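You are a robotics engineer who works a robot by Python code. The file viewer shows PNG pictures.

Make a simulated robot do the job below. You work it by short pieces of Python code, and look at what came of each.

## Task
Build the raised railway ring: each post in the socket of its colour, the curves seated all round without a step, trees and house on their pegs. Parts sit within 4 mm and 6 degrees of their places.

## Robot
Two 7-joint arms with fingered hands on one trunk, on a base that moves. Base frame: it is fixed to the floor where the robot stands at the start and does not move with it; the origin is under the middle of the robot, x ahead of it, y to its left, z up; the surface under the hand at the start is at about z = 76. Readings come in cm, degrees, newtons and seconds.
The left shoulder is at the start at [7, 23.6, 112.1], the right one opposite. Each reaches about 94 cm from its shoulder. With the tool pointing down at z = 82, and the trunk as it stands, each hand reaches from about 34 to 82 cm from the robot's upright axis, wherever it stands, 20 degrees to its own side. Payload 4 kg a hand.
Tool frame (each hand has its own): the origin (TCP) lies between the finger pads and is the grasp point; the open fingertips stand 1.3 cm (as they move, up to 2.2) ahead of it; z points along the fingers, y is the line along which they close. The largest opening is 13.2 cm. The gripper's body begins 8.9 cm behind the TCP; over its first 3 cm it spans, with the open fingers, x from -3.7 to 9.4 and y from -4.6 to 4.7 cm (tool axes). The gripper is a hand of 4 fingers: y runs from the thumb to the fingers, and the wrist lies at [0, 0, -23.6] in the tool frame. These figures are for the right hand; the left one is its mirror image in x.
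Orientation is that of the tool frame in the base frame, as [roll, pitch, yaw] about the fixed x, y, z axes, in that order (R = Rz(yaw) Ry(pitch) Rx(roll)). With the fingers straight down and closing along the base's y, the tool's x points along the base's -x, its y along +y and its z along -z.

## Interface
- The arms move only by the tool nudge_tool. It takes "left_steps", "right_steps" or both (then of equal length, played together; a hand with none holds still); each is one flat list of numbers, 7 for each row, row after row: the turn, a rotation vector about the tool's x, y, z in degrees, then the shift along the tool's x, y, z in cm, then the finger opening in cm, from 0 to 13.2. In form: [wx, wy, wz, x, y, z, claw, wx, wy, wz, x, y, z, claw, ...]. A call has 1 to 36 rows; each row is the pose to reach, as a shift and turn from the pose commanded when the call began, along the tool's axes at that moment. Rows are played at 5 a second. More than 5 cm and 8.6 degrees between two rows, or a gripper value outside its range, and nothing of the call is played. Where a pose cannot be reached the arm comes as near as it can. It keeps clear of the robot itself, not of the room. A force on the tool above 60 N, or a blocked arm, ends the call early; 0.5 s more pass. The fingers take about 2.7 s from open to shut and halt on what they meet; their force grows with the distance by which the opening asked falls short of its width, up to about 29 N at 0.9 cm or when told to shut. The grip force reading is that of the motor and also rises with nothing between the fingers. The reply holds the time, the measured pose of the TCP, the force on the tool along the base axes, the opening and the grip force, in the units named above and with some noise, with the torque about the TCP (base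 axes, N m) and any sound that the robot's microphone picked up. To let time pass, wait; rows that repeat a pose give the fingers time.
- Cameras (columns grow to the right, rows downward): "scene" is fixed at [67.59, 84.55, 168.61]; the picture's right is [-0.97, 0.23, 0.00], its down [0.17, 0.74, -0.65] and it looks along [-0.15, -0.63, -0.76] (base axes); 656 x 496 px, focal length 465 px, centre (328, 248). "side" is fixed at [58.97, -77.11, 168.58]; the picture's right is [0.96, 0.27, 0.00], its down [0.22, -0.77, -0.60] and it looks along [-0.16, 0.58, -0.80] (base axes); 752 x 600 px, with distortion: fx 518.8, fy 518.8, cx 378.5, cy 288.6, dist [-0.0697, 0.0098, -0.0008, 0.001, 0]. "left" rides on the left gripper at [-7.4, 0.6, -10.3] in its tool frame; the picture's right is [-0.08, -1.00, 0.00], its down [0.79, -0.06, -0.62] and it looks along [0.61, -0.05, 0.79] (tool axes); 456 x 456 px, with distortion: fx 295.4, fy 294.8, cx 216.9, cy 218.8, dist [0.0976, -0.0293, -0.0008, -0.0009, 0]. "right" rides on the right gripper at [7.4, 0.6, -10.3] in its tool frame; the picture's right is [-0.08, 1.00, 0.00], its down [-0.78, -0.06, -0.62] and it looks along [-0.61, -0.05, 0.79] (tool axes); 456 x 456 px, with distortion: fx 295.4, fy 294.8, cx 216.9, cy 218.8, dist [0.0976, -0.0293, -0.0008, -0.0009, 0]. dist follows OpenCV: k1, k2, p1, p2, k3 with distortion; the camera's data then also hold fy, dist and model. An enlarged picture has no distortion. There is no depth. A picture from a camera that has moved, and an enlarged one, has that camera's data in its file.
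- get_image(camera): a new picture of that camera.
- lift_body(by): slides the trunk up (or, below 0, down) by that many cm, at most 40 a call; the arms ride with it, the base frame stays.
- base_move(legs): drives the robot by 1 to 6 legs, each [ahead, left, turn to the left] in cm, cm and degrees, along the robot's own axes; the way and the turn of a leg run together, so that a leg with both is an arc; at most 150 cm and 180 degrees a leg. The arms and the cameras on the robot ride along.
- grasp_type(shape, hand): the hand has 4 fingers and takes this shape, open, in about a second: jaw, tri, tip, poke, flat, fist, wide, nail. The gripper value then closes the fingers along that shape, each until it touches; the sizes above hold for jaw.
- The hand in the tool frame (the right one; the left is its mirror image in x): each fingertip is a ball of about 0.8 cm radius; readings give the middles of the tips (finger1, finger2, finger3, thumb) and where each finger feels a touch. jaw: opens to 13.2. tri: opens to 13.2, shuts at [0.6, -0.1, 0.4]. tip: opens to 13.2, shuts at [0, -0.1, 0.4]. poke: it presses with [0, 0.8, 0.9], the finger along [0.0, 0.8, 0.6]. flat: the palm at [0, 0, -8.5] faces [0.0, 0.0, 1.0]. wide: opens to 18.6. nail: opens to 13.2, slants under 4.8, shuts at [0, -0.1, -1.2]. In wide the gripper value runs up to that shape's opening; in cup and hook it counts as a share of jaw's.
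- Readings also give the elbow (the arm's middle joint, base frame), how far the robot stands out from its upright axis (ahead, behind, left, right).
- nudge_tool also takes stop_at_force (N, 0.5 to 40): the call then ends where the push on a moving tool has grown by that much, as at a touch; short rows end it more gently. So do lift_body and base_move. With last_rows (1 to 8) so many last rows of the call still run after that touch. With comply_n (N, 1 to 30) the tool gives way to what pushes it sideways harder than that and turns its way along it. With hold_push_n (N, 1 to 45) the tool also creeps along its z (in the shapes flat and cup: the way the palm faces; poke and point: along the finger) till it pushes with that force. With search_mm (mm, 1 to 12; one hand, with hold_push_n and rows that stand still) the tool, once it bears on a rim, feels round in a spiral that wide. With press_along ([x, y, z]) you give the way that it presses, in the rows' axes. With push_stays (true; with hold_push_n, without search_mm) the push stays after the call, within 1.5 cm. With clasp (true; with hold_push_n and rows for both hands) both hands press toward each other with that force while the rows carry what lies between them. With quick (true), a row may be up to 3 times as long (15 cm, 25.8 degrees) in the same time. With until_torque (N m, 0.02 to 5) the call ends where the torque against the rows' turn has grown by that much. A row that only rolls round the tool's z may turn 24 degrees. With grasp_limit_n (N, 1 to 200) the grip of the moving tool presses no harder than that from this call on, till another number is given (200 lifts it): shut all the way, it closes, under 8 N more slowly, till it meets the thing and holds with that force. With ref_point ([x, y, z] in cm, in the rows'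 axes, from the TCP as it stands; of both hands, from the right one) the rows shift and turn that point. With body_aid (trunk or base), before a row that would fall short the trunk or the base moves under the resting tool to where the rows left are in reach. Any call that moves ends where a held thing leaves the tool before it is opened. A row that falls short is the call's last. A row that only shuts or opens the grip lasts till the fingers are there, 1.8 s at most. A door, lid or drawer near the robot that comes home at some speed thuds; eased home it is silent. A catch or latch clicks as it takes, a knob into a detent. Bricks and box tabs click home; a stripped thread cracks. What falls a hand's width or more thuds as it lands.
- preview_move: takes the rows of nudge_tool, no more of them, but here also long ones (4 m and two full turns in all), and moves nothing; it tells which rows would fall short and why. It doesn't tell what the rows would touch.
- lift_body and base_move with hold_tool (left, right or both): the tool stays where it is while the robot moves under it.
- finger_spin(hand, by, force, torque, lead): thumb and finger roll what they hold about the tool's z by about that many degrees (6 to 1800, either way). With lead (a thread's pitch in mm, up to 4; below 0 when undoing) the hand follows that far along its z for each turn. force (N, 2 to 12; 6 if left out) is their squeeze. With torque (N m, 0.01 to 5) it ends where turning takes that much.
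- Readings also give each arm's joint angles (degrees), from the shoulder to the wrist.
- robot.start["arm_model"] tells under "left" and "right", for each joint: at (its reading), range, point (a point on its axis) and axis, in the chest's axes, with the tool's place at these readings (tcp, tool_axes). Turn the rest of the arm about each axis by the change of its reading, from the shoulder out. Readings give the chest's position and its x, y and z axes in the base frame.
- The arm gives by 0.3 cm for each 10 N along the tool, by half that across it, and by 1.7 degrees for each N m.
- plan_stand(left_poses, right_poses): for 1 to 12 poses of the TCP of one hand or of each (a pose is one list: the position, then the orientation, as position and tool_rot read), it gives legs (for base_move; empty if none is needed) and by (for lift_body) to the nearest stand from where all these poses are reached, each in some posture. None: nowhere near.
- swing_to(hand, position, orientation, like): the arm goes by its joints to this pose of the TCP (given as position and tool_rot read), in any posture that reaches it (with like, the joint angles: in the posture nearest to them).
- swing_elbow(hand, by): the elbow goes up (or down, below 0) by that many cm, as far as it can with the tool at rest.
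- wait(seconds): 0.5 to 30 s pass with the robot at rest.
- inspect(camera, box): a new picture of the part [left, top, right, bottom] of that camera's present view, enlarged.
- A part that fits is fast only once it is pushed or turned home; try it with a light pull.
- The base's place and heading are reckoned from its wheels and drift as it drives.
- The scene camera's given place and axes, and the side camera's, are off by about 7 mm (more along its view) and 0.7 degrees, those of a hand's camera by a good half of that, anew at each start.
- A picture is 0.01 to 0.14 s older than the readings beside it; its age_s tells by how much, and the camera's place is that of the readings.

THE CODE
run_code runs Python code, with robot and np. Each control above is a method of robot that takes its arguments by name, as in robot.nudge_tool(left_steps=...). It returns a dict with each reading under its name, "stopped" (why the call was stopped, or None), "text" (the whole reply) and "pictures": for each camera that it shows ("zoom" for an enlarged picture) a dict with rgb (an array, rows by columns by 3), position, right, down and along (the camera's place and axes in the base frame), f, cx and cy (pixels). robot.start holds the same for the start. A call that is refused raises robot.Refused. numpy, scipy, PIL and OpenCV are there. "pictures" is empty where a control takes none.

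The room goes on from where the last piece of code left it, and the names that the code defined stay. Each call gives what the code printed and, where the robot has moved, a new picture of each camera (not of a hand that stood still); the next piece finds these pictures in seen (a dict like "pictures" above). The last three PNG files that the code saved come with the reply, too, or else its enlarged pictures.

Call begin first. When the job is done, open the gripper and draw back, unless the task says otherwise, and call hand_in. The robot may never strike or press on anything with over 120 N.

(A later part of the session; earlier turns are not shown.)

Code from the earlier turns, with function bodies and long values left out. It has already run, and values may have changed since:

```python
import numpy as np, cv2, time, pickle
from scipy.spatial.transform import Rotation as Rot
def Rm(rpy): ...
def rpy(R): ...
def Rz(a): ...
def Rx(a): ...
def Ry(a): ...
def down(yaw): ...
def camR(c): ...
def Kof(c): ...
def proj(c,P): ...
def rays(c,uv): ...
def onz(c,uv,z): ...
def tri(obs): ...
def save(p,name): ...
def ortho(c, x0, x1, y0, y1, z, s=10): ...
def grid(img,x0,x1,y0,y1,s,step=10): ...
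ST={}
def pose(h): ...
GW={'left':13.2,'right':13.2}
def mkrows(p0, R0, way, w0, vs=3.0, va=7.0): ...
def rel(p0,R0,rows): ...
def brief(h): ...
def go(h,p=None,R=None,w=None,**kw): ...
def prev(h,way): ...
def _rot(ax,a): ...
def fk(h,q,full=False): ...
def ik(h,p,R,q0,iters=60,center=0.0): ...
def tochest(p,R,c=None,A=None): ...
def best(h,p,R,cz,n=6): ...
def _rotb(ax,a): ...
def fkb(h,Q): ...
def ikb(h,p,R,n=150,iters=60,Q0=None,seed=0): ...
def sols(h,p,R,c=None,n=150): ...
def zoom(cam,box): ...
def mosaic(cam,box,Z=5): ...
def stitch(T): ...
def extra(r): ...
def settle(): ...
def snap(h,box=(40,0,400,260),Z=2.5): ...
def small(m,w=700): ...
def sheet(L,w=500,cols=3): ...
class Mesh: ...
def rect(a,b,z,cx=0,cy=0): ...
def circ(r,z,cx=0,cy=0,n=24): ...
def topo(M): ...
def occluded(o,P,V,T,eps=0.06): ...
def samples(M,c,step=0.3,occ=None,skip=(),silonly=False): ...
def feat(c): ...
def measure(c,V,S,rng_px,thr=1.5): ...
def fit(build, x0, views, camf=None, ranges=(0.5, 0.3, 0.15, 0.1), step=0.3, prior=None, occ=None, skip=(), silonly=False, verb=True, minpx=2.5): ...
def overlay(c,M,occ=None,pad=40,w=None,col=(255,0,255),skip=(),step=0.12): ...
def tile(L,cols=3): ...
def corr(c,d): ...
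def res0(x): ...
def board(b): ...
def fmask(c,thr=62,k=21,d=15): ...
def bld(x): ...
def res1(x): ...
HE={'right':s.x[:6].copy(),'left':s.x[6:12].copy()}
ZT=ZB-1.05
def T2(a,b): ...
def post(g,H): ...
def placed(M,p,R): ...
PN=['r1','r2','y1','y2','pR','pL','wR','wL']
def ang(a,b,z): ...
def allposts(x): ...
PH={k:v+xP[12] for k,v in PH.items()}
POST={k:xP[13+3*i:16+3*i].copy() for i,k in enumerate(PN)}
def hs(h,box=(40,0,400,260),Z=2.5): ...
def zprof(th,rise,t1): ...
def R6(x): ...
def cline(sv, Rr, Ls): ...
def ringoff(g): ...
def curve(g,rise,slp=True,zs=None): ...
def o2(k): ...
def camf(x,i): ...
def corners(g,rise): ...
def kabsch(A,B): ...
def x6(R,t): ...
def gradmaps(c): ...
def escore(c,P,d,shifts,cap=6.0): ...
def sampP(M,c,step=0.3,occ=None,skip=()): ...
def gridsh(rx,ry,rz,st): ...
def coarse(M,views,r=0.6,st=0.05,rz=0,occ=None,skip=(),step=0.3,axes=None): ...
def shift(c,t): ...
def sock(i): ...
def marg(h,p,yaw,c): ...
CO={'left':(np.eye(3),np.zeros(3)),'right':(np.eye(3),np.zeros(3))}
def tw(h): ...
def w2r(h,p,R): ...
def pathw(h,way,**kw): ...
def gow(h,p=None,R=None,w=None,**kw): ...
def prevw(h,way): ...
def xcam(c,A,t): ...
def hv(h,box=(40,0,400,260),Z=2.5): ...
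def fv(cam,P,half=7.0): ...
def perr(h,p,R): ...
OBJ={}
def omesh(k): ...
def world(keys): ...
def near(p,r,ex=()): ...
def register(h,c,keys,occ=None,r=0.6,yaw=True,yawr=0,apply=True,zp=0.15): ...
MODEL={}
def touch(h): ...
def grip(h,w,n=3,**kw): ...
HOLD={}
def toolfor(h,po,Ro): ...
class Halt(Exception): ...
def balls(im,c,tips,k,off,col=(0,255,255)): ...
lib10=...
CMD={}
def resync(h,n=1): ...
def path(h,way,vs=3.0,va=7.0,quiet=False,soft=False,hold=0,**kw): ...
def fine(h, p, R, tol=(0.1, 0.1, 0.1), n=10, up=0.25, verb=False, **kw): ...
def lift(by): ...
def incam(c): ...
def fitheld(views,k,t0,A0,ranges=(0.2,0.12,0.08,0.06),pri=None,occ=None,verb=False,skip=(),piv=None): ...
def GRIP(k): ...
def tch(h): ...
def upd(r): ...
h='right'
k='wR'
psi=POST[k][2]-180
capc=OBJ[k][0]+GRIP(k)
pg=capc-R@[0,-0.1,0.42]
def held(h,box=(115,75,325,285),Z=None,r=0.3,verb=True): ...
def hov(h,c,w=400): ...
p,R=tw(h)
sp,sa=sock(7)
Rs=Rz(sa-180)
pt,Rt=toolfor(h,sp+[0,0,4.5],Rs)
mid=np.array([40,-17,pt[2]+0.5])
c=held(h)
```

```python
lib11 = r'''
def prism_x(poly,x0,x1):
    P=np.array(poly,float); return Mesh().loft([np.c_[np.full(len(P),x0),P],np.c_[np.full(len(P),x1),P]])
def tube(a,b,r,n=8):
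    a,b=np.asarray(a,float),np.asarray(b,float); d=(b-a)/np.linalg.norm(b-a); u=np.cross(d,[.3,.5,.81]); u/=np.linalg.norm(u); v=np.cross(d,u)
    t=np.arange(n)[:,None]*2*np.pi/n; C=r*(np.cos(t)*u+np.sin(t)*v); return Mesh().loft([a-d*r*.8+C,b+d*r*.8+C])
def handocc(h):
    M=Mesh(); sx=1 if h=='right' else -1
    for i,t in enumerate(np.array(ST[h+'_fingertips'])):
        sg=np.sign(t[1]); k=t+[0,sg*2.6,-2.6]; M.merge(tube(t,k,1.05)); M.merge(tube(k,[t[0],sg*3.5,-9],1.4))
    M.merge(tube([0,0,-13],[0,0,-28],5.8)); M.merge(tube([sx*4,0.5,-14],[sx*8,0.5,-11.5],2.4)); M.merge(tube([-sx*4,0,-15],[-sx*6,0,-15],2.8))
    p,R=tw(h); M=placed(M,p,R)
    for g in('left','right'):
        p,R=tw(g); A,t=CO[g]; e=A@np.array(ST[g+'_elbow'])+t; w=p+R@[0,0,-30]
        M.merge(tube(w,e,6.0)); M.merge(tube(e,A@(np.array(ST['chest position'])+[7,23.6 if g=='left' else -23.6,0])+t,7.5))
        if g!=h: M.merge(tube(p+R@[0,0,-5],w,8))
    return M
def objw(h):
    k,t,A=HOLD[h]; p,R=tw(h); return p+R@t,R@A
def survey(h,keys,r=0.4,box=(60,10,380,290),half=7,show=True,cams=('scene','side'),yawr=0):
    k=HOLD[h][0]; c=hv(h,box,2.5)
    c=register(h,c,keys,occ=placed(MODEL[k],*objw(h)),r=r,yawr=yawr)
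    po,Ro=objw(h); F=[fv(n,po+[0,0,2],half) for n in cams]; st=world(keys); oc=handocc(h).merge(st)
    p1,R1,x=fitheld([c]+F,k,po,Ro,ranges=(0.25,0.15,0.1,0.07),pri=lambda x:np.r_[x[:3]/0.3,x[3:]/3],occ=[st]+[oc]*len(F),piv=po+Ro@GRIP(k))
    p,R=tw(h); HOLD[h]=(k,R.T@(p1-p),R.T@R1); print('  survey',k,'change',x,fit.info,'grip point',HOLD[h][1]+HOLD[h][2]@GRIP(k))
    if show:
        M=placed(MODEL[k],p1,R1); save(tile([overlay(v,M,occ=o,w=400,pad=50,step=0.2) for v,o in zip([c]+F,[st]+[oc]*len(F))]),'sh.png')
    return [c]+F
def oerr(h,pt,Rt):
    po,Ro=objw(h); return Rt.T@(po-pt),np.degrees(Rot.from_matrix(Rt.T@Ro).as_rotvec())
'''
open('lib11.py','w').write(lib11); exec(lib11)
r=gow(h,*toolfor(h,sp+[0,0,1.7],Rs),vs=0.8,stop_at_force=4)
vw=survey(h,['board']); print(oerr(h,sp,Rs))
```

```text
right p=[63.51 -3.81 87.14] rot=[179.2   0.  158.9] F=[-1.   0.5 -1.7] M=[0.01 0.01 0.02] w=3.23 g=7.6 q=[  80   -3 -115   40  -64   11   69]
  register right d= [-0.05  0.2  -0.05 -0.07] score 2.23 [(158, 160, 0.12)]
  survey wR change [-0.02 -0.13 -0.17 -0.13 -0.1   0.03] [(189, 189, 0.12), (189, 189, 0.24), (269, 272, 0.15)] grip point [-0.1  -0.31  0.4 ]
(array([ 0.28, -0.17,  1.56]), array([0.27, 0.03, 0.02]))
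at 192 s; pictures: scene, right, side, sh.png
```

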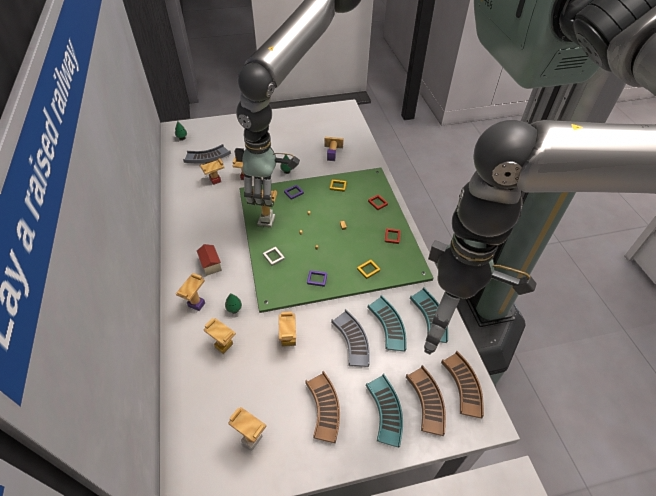

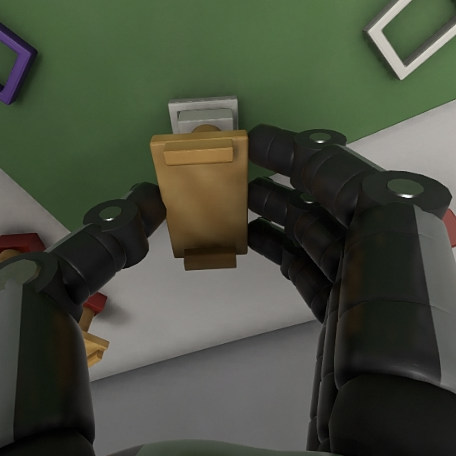

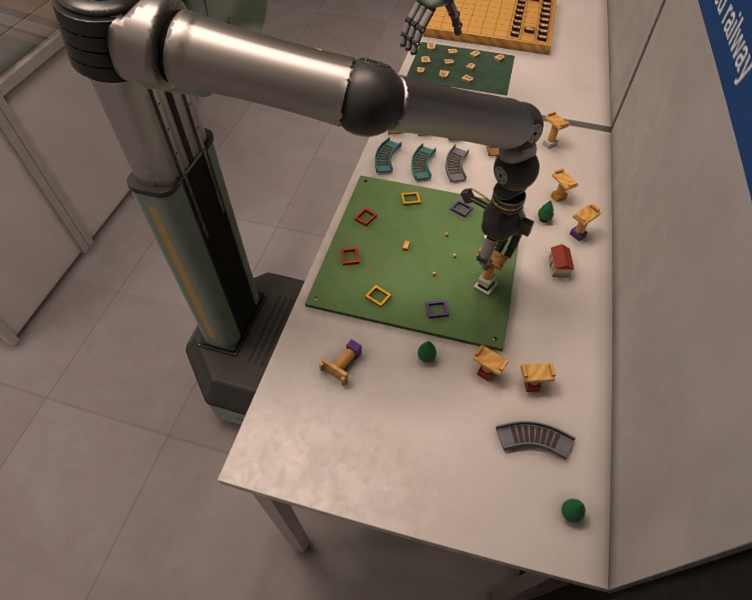

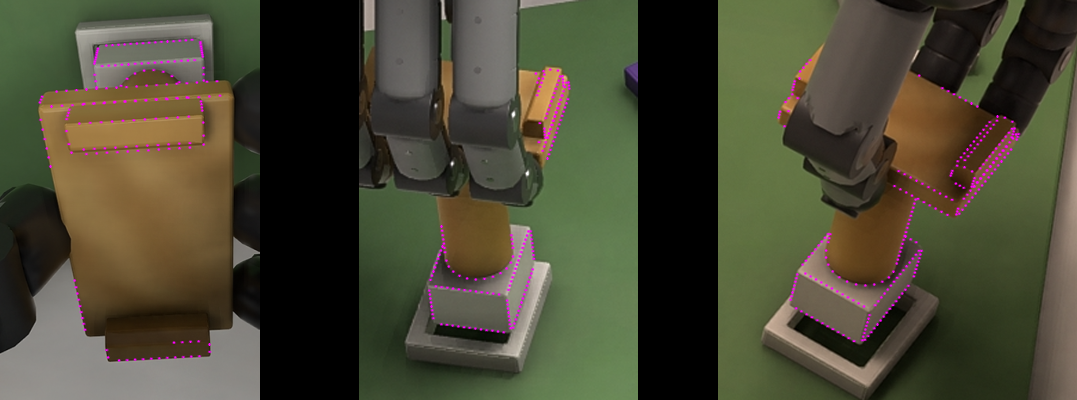

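```python
def tgt(h,po,Ro):
    # tool pose that brings the held thing to (po,Ro); keeps the present turn if that is within 0.4 degrees
    p,R=toolfor(h,po,Ro); Rn=tw(h)[1]
    if np.degrees(np.linalg.norm(Rot.from_matrix(R@Rn.T).as_rotvec()))<0.45: R=Rn; p=po-R@HOLD[h][1]
    return p,R
def align(h,po,Ro,tol=0.06,n=8,up=0.2,verb=True):
    for i in range(n):
        if i: gow(h,*tgt(h,po+[0,0,up],Ro),quiet=True,stop_at_force=4)
        gow(h,*tgt(h,po,Ro),quiet=True,stop_at_force=4)
        e,a=oerr(h,po,Ro)
        if np.abs(e[:2]).max()<tol and np.linalg.norm(a)<0.6: break
    if verb: print('  align',i,e,a)
align(h,sp+[0,0,1.25],Rs)
r=gow(h,*tgt(h,sp+[0,0,-0.25],Rs),vs=0.2,stop_at_force=4,soft=True); print(oerr(h,sp,Rs))
vw=survey(h,['board']); print(oerr(h,sp,Rs),ST['right_mean force'])
```

```text
align 1 [ 0.01  0.01 -0.05] [ 0.27 -0.07  0.03]
  ! ["stopped in row 8 (right hand): the force on the tool changed by as much as was asked; the commanded pose now lies on the row's line, as far along as the tool got"]
right p=[63.69 -4.14 85.58] rot=[179.2   0.1 158.9] F=[-0.4  0.  -1. ] M=[ 0.03  0.03 -0.02] w=3.26 g=8.2 q=[  78   -4 -116   36  -63   12   68]
(array([-0.03,  0.06,  0.01]), array([0.27, 0.03, 0.02]))
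  register right d= [-0.13 -0.01  0.05 -0.06] score 2.36 [(127, 127, 0.09)]
  survey wR change [ 0.09  0.1   0.09  0.31 -0.06 -0.11] [(164, 164, 0.18), (147, 148, 0.25), (224, 233, 0.18)] grip point [-0.15 -0.18  0.31]
(array([ 0.05, -0.04,  0.15]), array([-0.04, -0.03, -0.14])) [-0.39, -0.01, -0.06]
at 196 s; pictures: scene, right, side, sh.png
```

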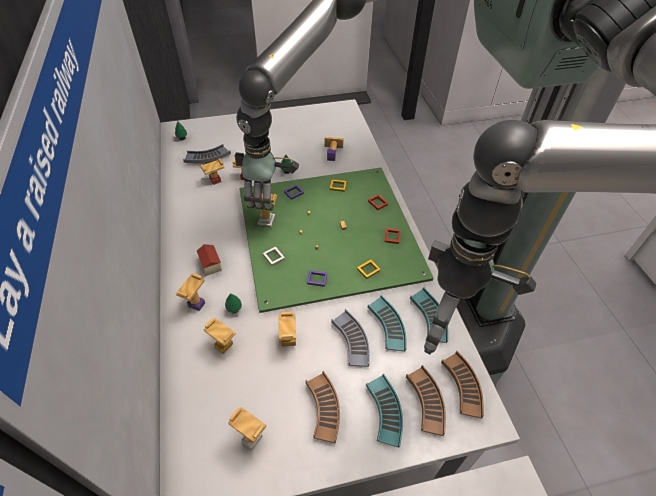

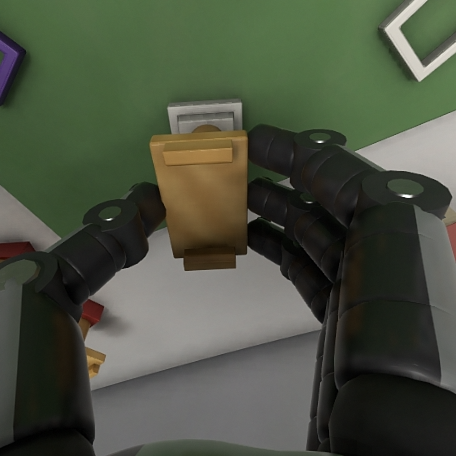

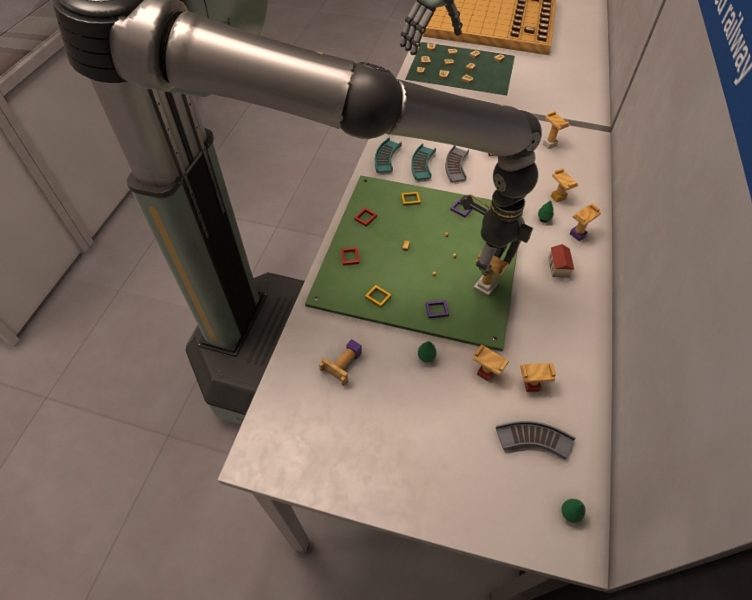

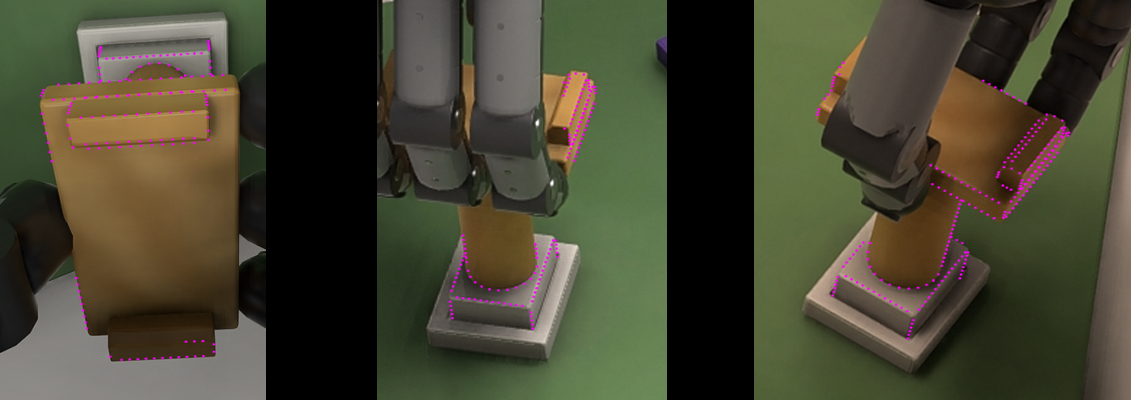

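```python
def release(h,w,up=6,vs=0.8):
    grip(h,w,n=4); k=HOLD[h][0]; OBJ[k]=objw(h); HOLD.pop(h)
    p,R=tw(h); pathw(h,[(p+[0,0,1.6],None,None)],vs=vs,quiet=True,stop_at_force=6); pathw(h,[(p+[0,0,up],None,None)],vs=2.5,quiet=True)
def check(k,pt,Rt,half=7,init=None,keys=None,show=True,extra_views=()):
    po,Ro=init if init is not None else (pt,Rt)
    F=[fv(n,po+[0,0,2],half) for n in('scene','side')]+list(extra_views); st=world(['board']+near(po,16,[k])); oc=handocc('right').merge(st)
    O=[oc,oc]+[st]*len(extra_views)
    p1,R1,x=fitheld(F,k,po,Ro,ranges=(0.2,0.12,0.1,0.07),pri=lambda x:np.r_[x[:3]/0.5,x[3:]/3],occ=O,piv=po)
    OBJ[k]=(p1,R1); e=(Rt.T@(p1-pt),np.degrees(Rot.from_matrix(Rt.T@R1).as_rotvec())); print('  check',k,e,fit.info)
    check.ims=[overlay(v,omesh(k),occ=o,w=400,pad=40,step=0.25) for v,o in zip(F,O)]
    if show: save(tile(check.ims),'sh.png')
    return e
release(h,5.4,up=9)
r=pathw(h,[([58,-28,100],down(-20),None),([56,-42,102],None,None)])
check('wR',sp,Rs); ims=check.ims
a=fv('scene',[39,-28,78],7); b=fv('side',[39,-28,78],7)
# lying: foot origin near (40.6,-25.6), axis toward the cap about (-0.31,-0.95)
u=np.array([np.cos(np.radians(-18)),np.sin(np.radians(-18)),0]); az=np.array([u[1],-u[0],0.03]); az/=np.linalg.norm(az); Rl=np.c_[u,np.cross(az,u),az]
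pl=np.array([40.5,-25.5,ZT+1.57]); M=placed(MODEL['pR'],pl,Rl); sh=coarse(M,[a,b],r=1.5,st=0.1)[0]; print(sh)
p1,R1,x=fitheld([a,b],'pR',pl+sh,Rl,ranges=(0.3,0.2,0.12,0.08),piv=pl+sh,verb=True); OBJ['pR']=(p1,R1); print(p1,R1)
save(tile(ims+[overlay(v,omesh('pR'),w=400,pad=30,step=0.25) for v in(a,b)],4),'sh.png')
```

```text
right p=[ 56.09 -42.27 101.87] rot=[180.   0. 160.] F=[ 0.7 -0.4  0.6] M=[-0.01 -0.01  0.  ] w=5.39 g=0.0 q=[ 104   54 -120   83  -73   10   49]
  check wR (array([ 0.14, -0.36,  0.44]), array([-0.3 , -0.16, -0.08])) [(363, 366, 0.16), (0, 3, 0)]
[ 0.1 -1.4  0. ]
  fit (found, sampled, median mm): [(317, 318, 0.18), (390, 396, 0.2)]
[ 40.76 -26.95  77.56] [[ 0.94  0.01 -0.34]
 [-0.34  0.03 -0.94]
 [ 0.    1.    0.03]]
at 205 s; pictures: scene, right, side, sh.png
```

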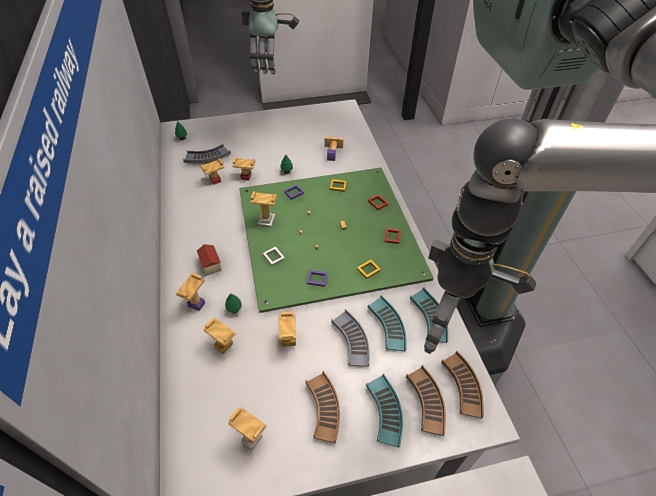

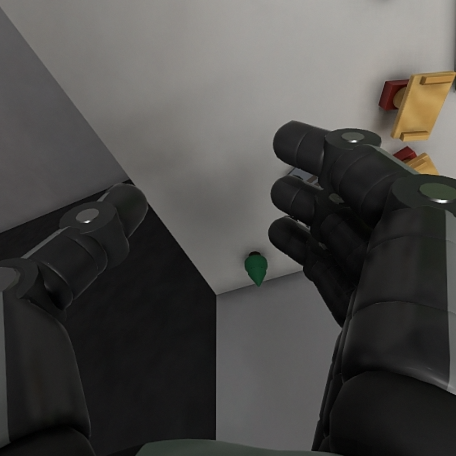

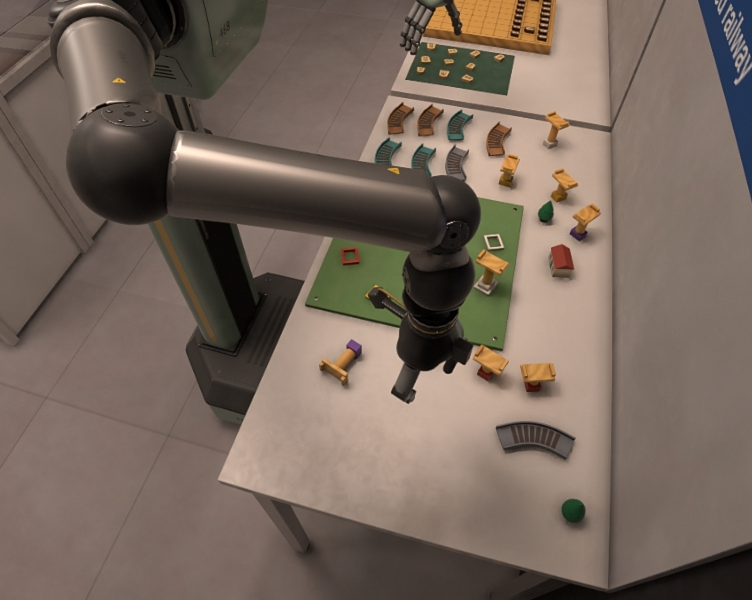

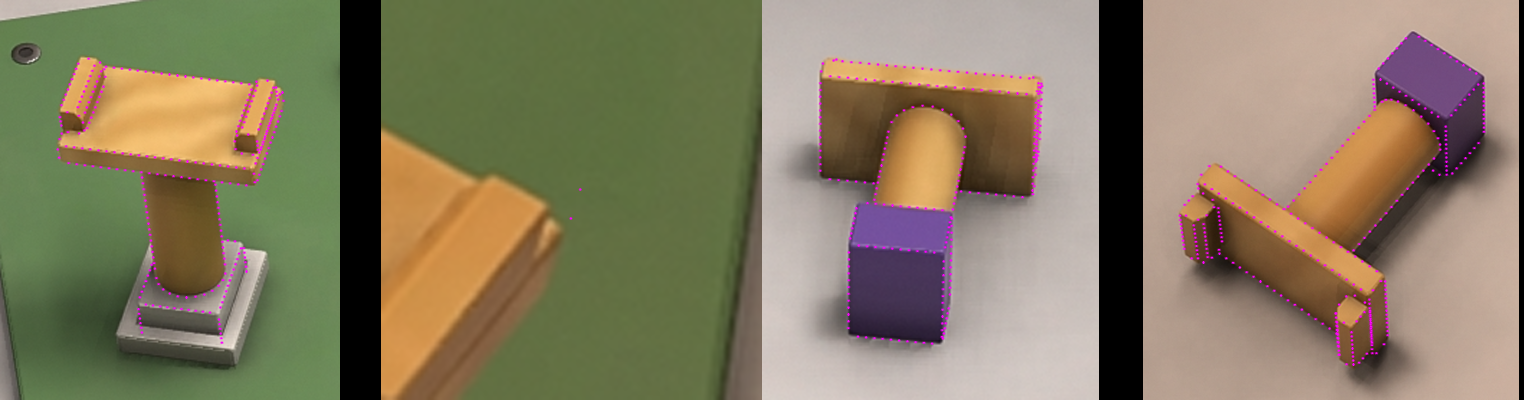

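```python
OBJ['wR']=(sp.copy(),Rs.copy())
k='pR'; po,Ro=OBJ[k]; be=np.radians(42)
# tool axes in the post's frame
zt=-np.array([0,np.cos(be),np.sin(be)]); yt=np.array([1.,0,0]); Rtp=np.c_[np.cross(yt,zt),yt,zt]
gp=np.array([0,0,PH['p']+0.03])
Rg=Ro@Rtp; pg=po+Ro@gp-Rg@[0,-0.1,0.42]; print(pg,Rg)
sp,sa=sock(6); Rs=Rz(sa-180); Rp=Rs@Rtp; pp=sp+Rs@gp-Rp@[0,-0.1,0.42]
for p,R in((pg,Rg),(pg-Rg[:,2]*8,Rg),(pp,Rp),(pp+[0,0,6],Rp)):
    Q,M=sols('right',p,R); kk=Q[:,0]>0; print(p,M[kk][:1],Q[kk][:1].round())
way=[([44,-36,98],down(-60)),(pg-Rg[:,2]*10,Rg),(pg,Rg),(pg+[0,0,9],Rg),([46,-28,92],Rz(60)@Rot.from_rotvec(Ro[:,0]*np.radians(-45)).as_matrix()@Rg),(pp+[0,0,6],Rp),(pp,Rp)]
print((Rot.from_rotvec(Ro[:,0]*np.radians(-45)).as_matrix()@Ro)[:,2])
print(prevw('right',way))
save(np.zeros((8,8,3)),'sh.png')
```

```text
[ 38.22 -34.17  78.14] [[ 0.26  0.94  0.22]
 [ 0.72 -0.34  0.6 ]
 [ 0.64  0.   -0.77]]
[ 38.22 -34.17  78.14] [54.59] [[ 11.  70. -56.  89. -29.  18. 113.]]
[ 36.45 -39.    84.26] [48.03] [[  4.  83. -51.  96. -27.  25. 117.]]
[ 54.29 -13.56  84.81] [38.54] [[  53.   49. -108.  105.   12.  -39.  -14.]]
[ 54.29 -13.56  90.81] [29.44] [[  2.  37. -31. 115. -17. -45. -45.]]
[-0.23 -0.64  0.73]
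every row is in reach
at 205 s; pictures: scene, side, sh.png
```

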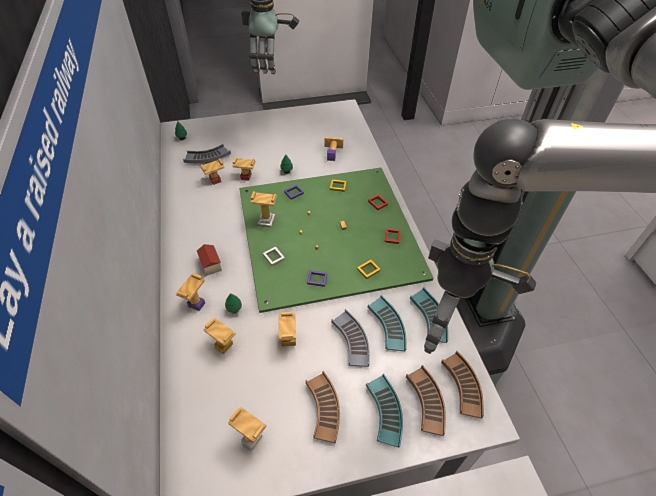

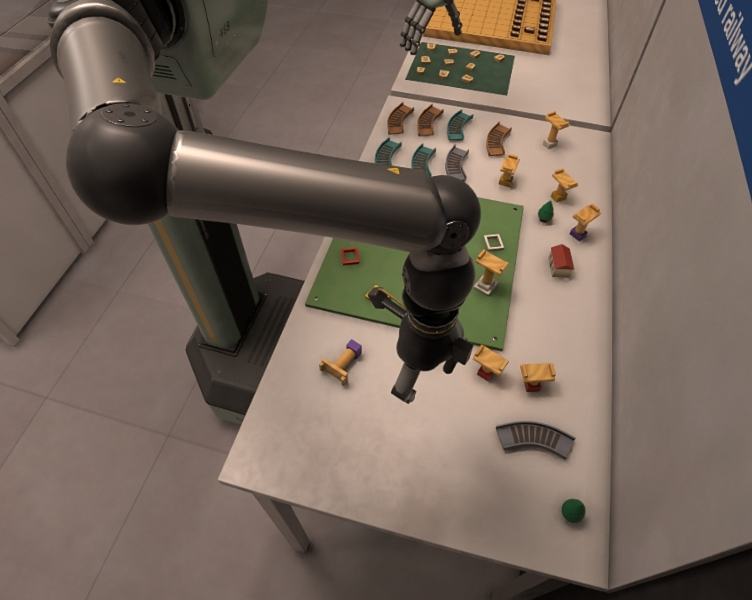

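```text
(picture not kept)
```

```python
def shape(h,s_):
    r=upd(robot.grasp_type(shape=s_,hand=h)); GW[h]=min(13.2,ST[h+'_width'])
    if r['stopped'] or extra(r): print('  !',extra(r))
h='right'; shape(h,'tip')
r=pathw(h,[([44,-36,98],down(-60),8.2),(pg-Rg[:,2]*10,Rg,None),(pg-Rg[:,2]*3.5,Rg,None)],vs=2.5)
c=hv(h); c=register(h,c,['board','pR'])
r=gow(h,pg,Rg,vs=0.7,stop_at_force=5)
print(fine(h,pg,Rg,tol=(0.1,0.12,0.1)))
p,R=tw(h); HOLD[h]=(k,R.T@(OBJ[k][0]-p),R.T@OBJ[k][1])
GRIPX={'pR':gp}
def GRIP(k): return GRIPX[k] if k in GRIPX else (np.array([0,0,PH[k[0]]-0.35]) if k in PN else np.array([0,0,0.65]))
c=held(h,box=(80,60,360,340)); save(hov(h,c,500),'sh.png'); print(ST['right_fingertips'])
```

```text
right p=[ 37.38 -36.39  80.7 ] rot=[-179.9  -40.2   69.8] F=[ 0.2 -0.6 -0.1] M=[ 0.01 -0.01 -0.01] w=8.31 g=0.1 q=[  65   76 -126   93   -6   24  128]
  register right d= [ 0.14 -0.18 -0.06  0.09] score 2.12 [(203, 210, 0.17)]
right p=[ 38.18 -34.21  78.04] rot=[180.  -40.2  69.9] F=[-0.7 -0.3 -0.4] M=[ 0.01  0.   -0.01] w=8.31 g=0.0 q=[  60   71 -125   91   -2   22  130]
(array([ 0.09,  0.01, -0.09]), 0)
  held pR origin [ 5.48 -0.23  5.38] grip point [ 0.1  -0.22  0.32] z axis [-46.77   0.1 ] turn -0.19 [(273, 282, 0.15)]
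[[2.2, 10.34, -1.11], [0.01, 4.74, 0.5], [-2.34, 10.25, -1.3], [-0.04, -5.1, 0.43]]
at 213 s; pictures: scene, right, side, sh.png
```

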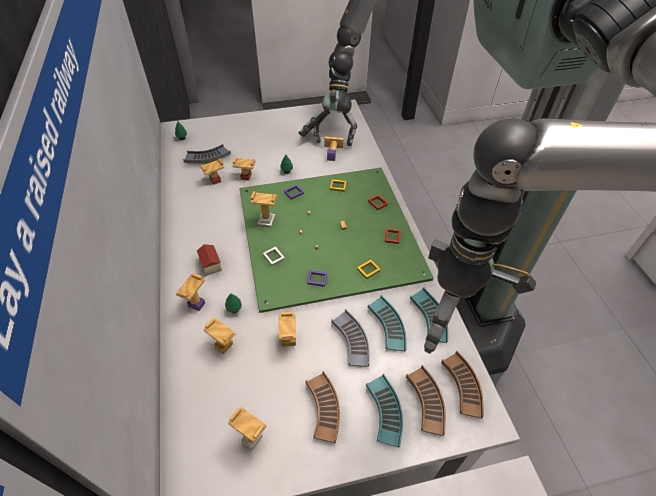

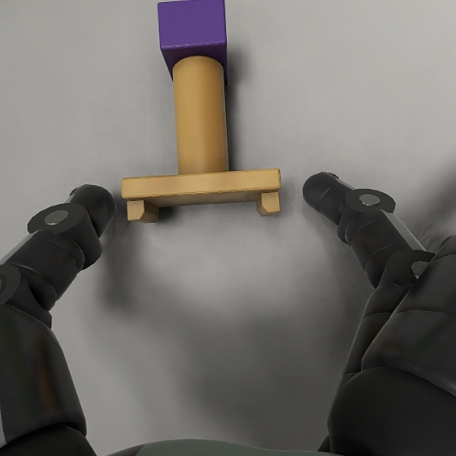

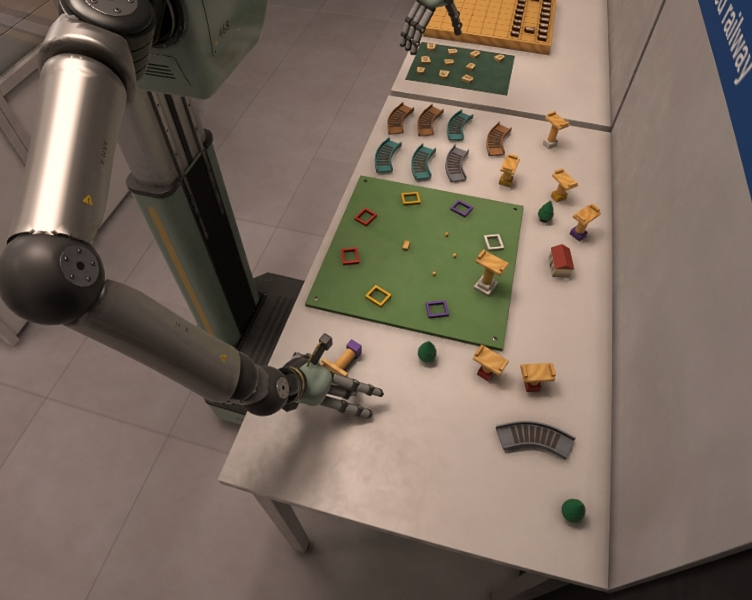

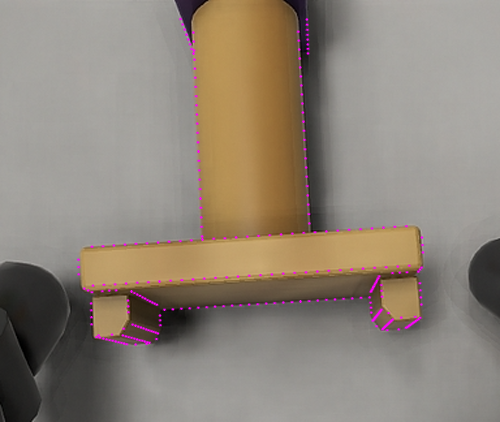

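```python
HB=(90,0,330,240)
grip(h,6.8); grip(h,0,grasp_limit_n=10); print(brief(h),ST['right_fingertips'],tch(h)); c=held(h,box=HB)
p,R=tw(h); r=gow(h,p+[0,0,1.2],None,vs=0.3); print(tch(h)); c=held(h,box=HB)
upd(robot.wait(seconds=2)); print(tch(h)); c=held(h,box=HB)
save(hov(h,c),'sh.png')
```

```text
right p=[ 38.18 -34.23  78.05] rot=[180.  -40.2  69.9] F=[0.2 0.2 0. ] M=[-0.01 -0.03  0.  ] w=5.49 g=10.3 q=[  60   71 -125   91   -2   22  130] [[2.35, 9.1, -0.19], [-0.05, 3.54, 0.52], [-2.26, 9.22, -0.32], [0.03, -3.85, 0.31]] [[nan, nan, nan], [-0.03, 2.86, 0.56], [nan, nan, nan], [-0.05, -3.08, 0.3]]
  held pR origin [ 5.55 -0.16  5.32] grip point [ 0.2  -0.02  0.22] z axis [-46.39   1.09] turn -1.00 [(307, 325, 0.14)]
right p=[ 38.14 -34.27  79.34] rot=[180.  -40.1  70. ] F=[ 0.2 -0.9 -0.4] M=[-0.06  0.   -0.02] w=5.52 g=10.3 q=[  62   73 -124   93   -4   22  129]
[[nan, nan, nan], [0.0, 2.91, 0.53], [nan, nan, nan], [-0.01, -3.11, 0.29]]
  held pR origin [ 5.26 -0.28  5.6 ] grip point [ 0.11 -0.17  0.3 ] z axis [-44.15   0.84] turn -0.42 [(302, 325, 0.17)]
[[nan, nan, nan], [0.02, 2.84, 0.48], [nan, nan, nan], [0.02, -3.11, 0.29]]
  held pR origin [ 5.13 -0.27  5.71] grip point [ 0.06 -0.16  0.33] z axis [-43.29   0.8 ] turn -0.54 [(317, 331, 0.14)]
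at 221 s; pictures: scene, right, side, sh.png
```

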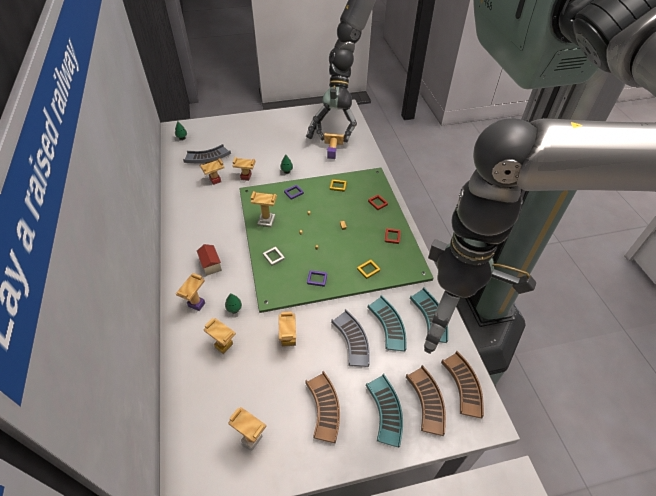

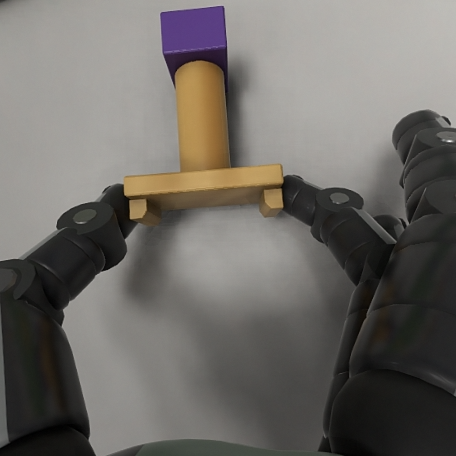

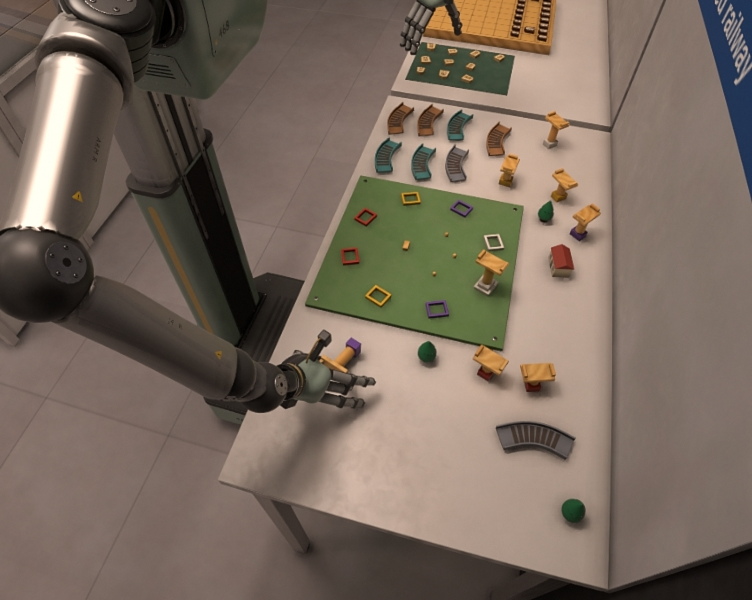

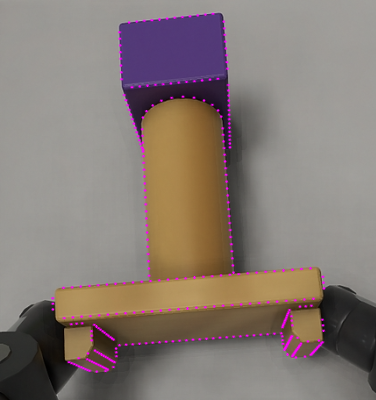

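```python
p,R=tw(h); ax=Ro[:,0]
R1=Rot.from_rotvec(ax*np.radians(-20)).as_matrix()@R
r=pathw(h,[(p+[0,0,3],None,None),(p+[0,0,6],R1,None)],vs=0.7,va=4)
def heldrot(h,box,rng=12):
    k,t,A=HOLD[h]; settle(); c=zoom(h,box); fmask(c,thr=45,d=5); gradmaps(c); c=xcam(corr(c,HE[h]),*CO[h]); c['toolw']=tw(h); ct=incam(c); g=t+A@GRIP(k); B=[]
    for a in np.arange(-rng,rng+.1,1.0):
        Q=Ry(a); sh,sc,n=coarse(placed(MODEL[k],g+Q@(t-g),Q@A),[ct],r=0.15,step=0.4); B.append((sc,a))
    a=max(B)[1]; Q=Ry(a); HOLD[h]=(k,g+Q@(t-g),Q@A); print('  swivel',a); return held(h,box=box,r=0.15)
c=heldrot(h,HB); print(tch(h),objw(h)[1][:,2])
p,R=tw(h); R1=Rot.from_rotvec(ax*np.radians(-35)).as_matrix()@R
r=pathw(h,[(p+[0,0,2.5],R1,None)],vs=0.7,va=4); c=heldrot(h,HB); print(tch(h),objw(h)[1][:,2])
save(hov(h,c),'sh.png')
```

```text
right p=[ 38.15 -34.18  85.26] rot=[-180.   -20.2   69.9] F=[-0.5 -0.3 -0.2] M=[ 0.02  0.01 -0.02] w=5.48 g=10.7 q=[  76   78 -119  111  -35   -3  135]
  swivel 1.0
  held pR origin [ 5.14 -0.21  5.51] grip point [ 0.06 -0.08  0.14] z axis [-43.44   1.03] turn -0.82 [(317, 327, 0.15)]
[[nan, nan, nan], [-0.03, 2.93, 0.52], [nan, nan, nan], [-0.01, -3.13, 0.32]] [-0.29 -0.85  0.44]
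right p=[ 38.19 -34.05  87.69] rot=[-179.9   15.    69.7] F=[-0.7 -1.3 -0.8] M=[-0.01  0.    0.02] w=5.48 g=10.3 q=[  83   51 -118  112  -75  -19  172]
  swivel 1.0
  held pR origin [ 5.21 -0.22  5.52] grip point [ 0.05 -0.11  0.24] z axis [-44.38   0.82] turn -0.83 [(309, 313, 0.1)]
[[nan, nan, nan], [0.02, 2.95, 0.52], [nan, nan, nan], [-0.02, -3.04, 0.36]] [-0.16 -0.47  0.87]
at 227 s; pictures: scene, right, side, sh.png
```

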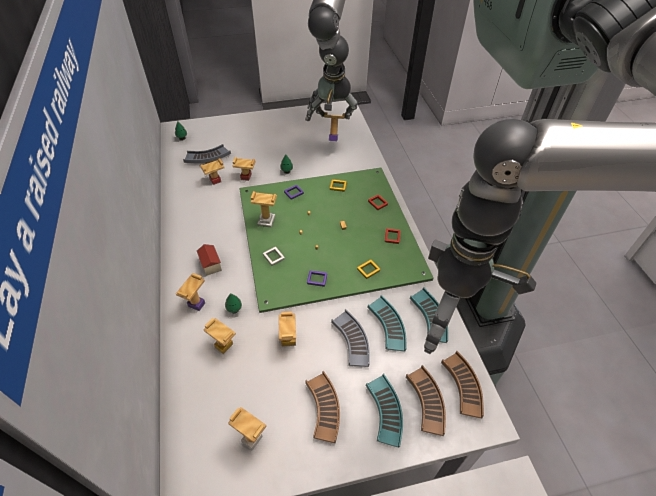

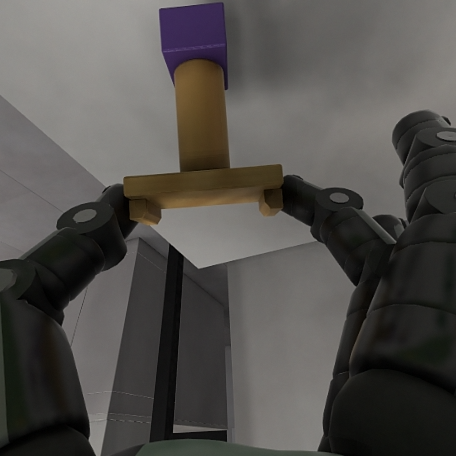

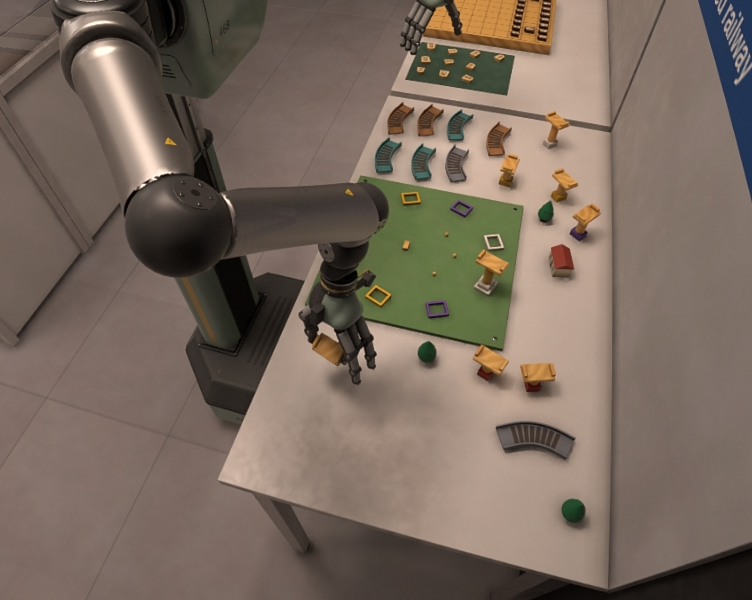

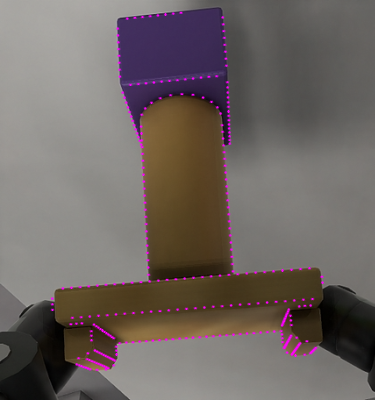

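```python
p,R=tw(h); pt,Rt=toolfor(h,sp+[0,0,5],Rs)
way=[(p+[1,2,3.5],Rz(60)@R),([44,-22,91.5],Rz(-30)@Rt),(pt+[0,0,1.5],Rt),(pt,Rt)]
print(prevw(h,way+[(pt-[0,0,5],Rt)]))
r=pathw(h,[(a,b,None) for a,b in way],vs=1.2,va=5); c=heldrot(h,HB,6); print(tch(h))
r=gow(h,*toolfor(h,sp+[0,0,1.8],Rs),vs=0.7,stop_at_force=4)
vw=survey(h,['board'],box=(60,0,380,280)); print(oerr(h,sp,Rs))
```

```text
right hand would fall short: row 5 (row 5: joint 3 at its end (1 is at the shoulder); short by 12.6 cm and 29.0 degrees; another posture of the arm reaches the last pose; with body_aid the robot looks for a place from which the rows are in reach)
  ! ['right hand out of reach, approached as far as the arm can: row 24 (row 24: joint 3 at its end (1 is at the shoulder); short by 0.4 cm and 1.0 degrees)']
right p=[ 44.51 -21.71  91.64] rot=[178.9  44.5 173.1] F=[-1.5 -0.2  0.6] M=[0.01 0.   0.01] w=5.49 g=10.3 q=[  92   33 -146  131  -35  -75   83]
Traceback (most recent call last):
  File "code46", line 5, in <module>
    r=pathw(h,[(a,b,None) for a,b in way],vs=1.2,va=5); c=heldrot(h,HB,6); print(tch(h))
Halt: ['right hand out of reach, approached as far as the arm can: row 24 (row 24: joint 3 at its end (1 is at the shoulder); short by 0.4 cm and 1.0 degrees)']
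at 232 s; pictures: scene, right, side
```

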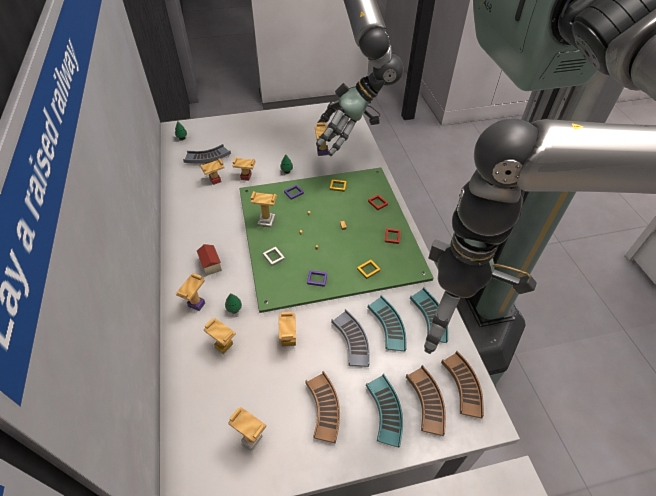

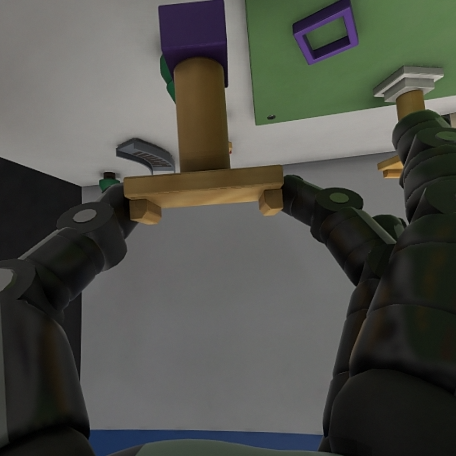

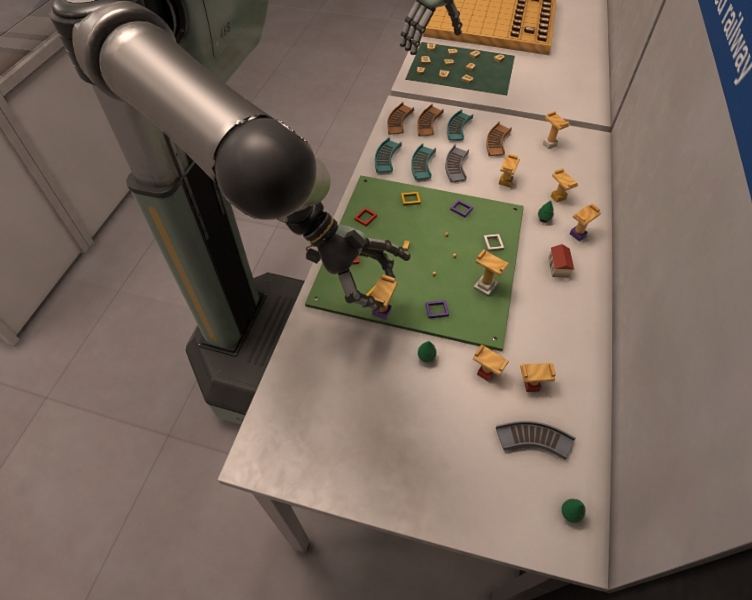

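```python
def elbow(h,by):
    r=upd(robot.swing_elbow(hand=h,by=by)); resync(h)
    if extra(r): print('  ',extra(r))
    print(brief(h),ST[h+'_elbow'])
def ok(h,way):
    t=prevw(h,way)
    if 'every row' not in t: raise Halt(t)
print(ST['right_elbow']); elbow(h,-10)
c=heldrot(h,HB,6); pt,Rt=toolfor(h,sp+[0,0,5],Rs)
way=[(pt+[0,0,1.5],Rt),(pt,Rt)]
ok(h,way+[(pt-[0,0,5],Rt)])
r=pathw(h,[(a,b,None) for a,b in way],vs=1.2,va=5); c=heldrot(h,HB,6); print(tch(h))
r=gow(h,*toolfor(h,sp+[0,0,1.8],Rs),vs=0.7,stop_at_force=4)
vw=survey(h,['board'],box=(60,0,380,280)); print(oerr(h,sp,Rs))
```

```text
[37.13, -41.1, 134.74]
   ['right hand out of reach, approached as far as the arm can: row 1']
right p=[ 44.51 -21.34  91.65] rot=[179.2  44.3 173.9] F=[-0.6  0.1 -0.6] M=[ 0.02 -0.01  0.  ] w=5.49 g=10.1 q=[  91   36 -148  131  -21  -76   68] [36.23, -42.74, 134.71]
  swivel 6.0
  held pR origin [ 5.83 -0.35  5.12] grip point [ 0.16 -0.24  0.39] z axis [-50.15   0.9 ] turn -0.63 [(230, 310, 0.14)]
Traceback (most recent call last):
  File "code47", line 12, in <module>
    ok(h,way+[(pt-[0,0,5],Rt)])
    ~~^^^^^^^^^^^^^^^^^^^^^^^^^
  File "code47", line 8, in ok
    if 'every row' not in t: raise Halt(t)
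                             ^^^^^^^^^^^^^
Halt: right hand would fall short: row 1, 2, 3 (row 1: joint 3 at its end (1 is at the shoulder); short by 12.0 cm and 28.0 degrees; another posture of the arm reaches the last pose; with body_aid the robot looks for a place from which the rows are in reach)
at 234 s; pictures: scene, side, 449_zoom.png, 451_zoom.png
```

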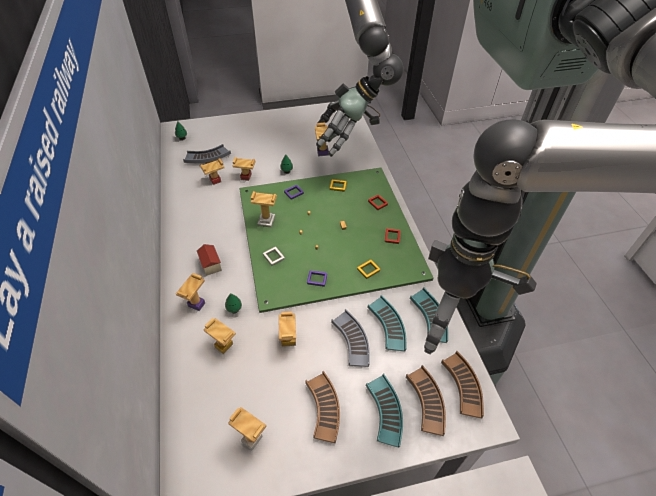

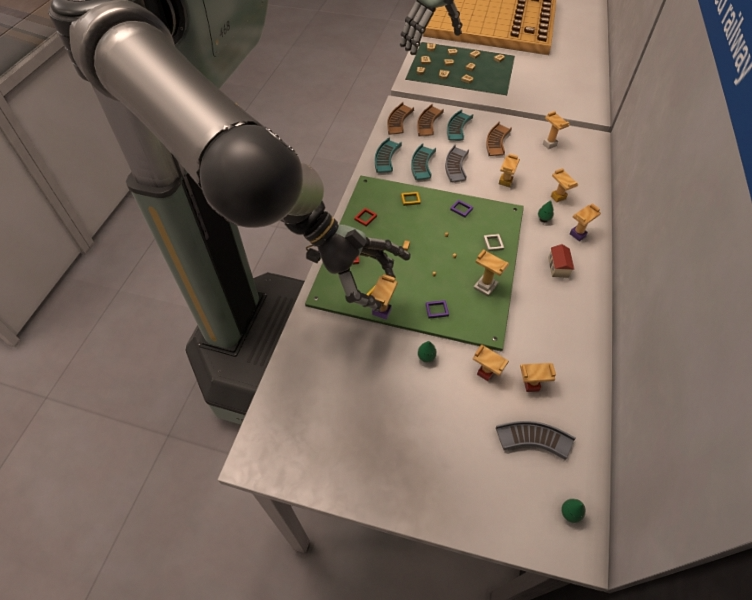

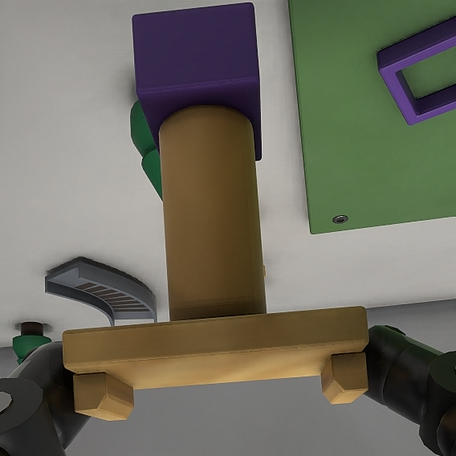

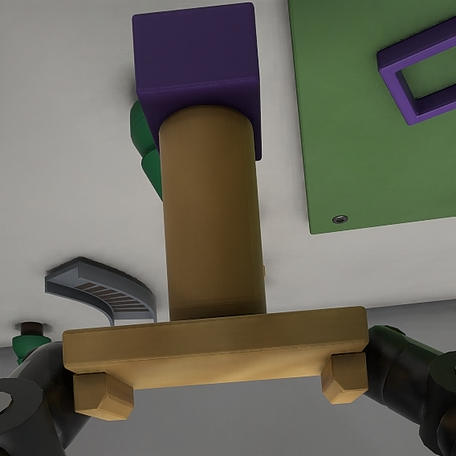

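```python
k,t,A=HOLD[h]; g=t+A@GRIP(k); Q=Ry(-4); HOLD[h]=(k,g+Q@(t-g),Q@A)
c=held(h,box=HB,r=0.2); po,Ro=objw(h); yw=np.degrees(np.arctan2(Ro[1,0],Ro[0,0])); print(po,yw,Ro[:,2])
for xy,dy in(([45,-31],0),([45,-33],-20),([43,-34],-30),([46,-35],-40)):
    Rq=Rz(yw+dy); a,B=toolfor(h,np.r_[xy,ZT],Rq); print(xy,dy,prevw(h,[(a+[0,0,8],B),(a,B),(a-B[:,2]*6,B)]))
save(hov(h,c),'sh.png')
```

```text
held pR origin [ 5.65 -0.37  5.51] grip point [ 0.39 -0.24  0.33] z axis [-45.43   1.03] turn -0.81 [(316, 316, 0.13)]
[ 44.29 -21.59  83.74] 84.70209069231231 [0.02 0.   1.  ]
[45, -31] 0 right hand would fall short: row 1, 2, 3 (row 1: joint 3 at its end (1 is at the shoulder); short by 9.1 cm and 2.0 degrees; another posture of the arm reaches the last pose; with body_aid the robot looks for a place from which the rows are in reach)
[45, -33] -20 right hand would fall short: row 3 (row 3: joint 3, 5 at its end (1 is at the shoulder); short by 0.5 cm and 0.0 degrees; another posture of the arm reaches the last pose; with body_aid the robot looks for a place from which the rows are in reach)
[43, -34] -30 every row is in reach
[46, -35] -40 every row is in reach
at 235 s; pictures: scene, side, sh.png
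```

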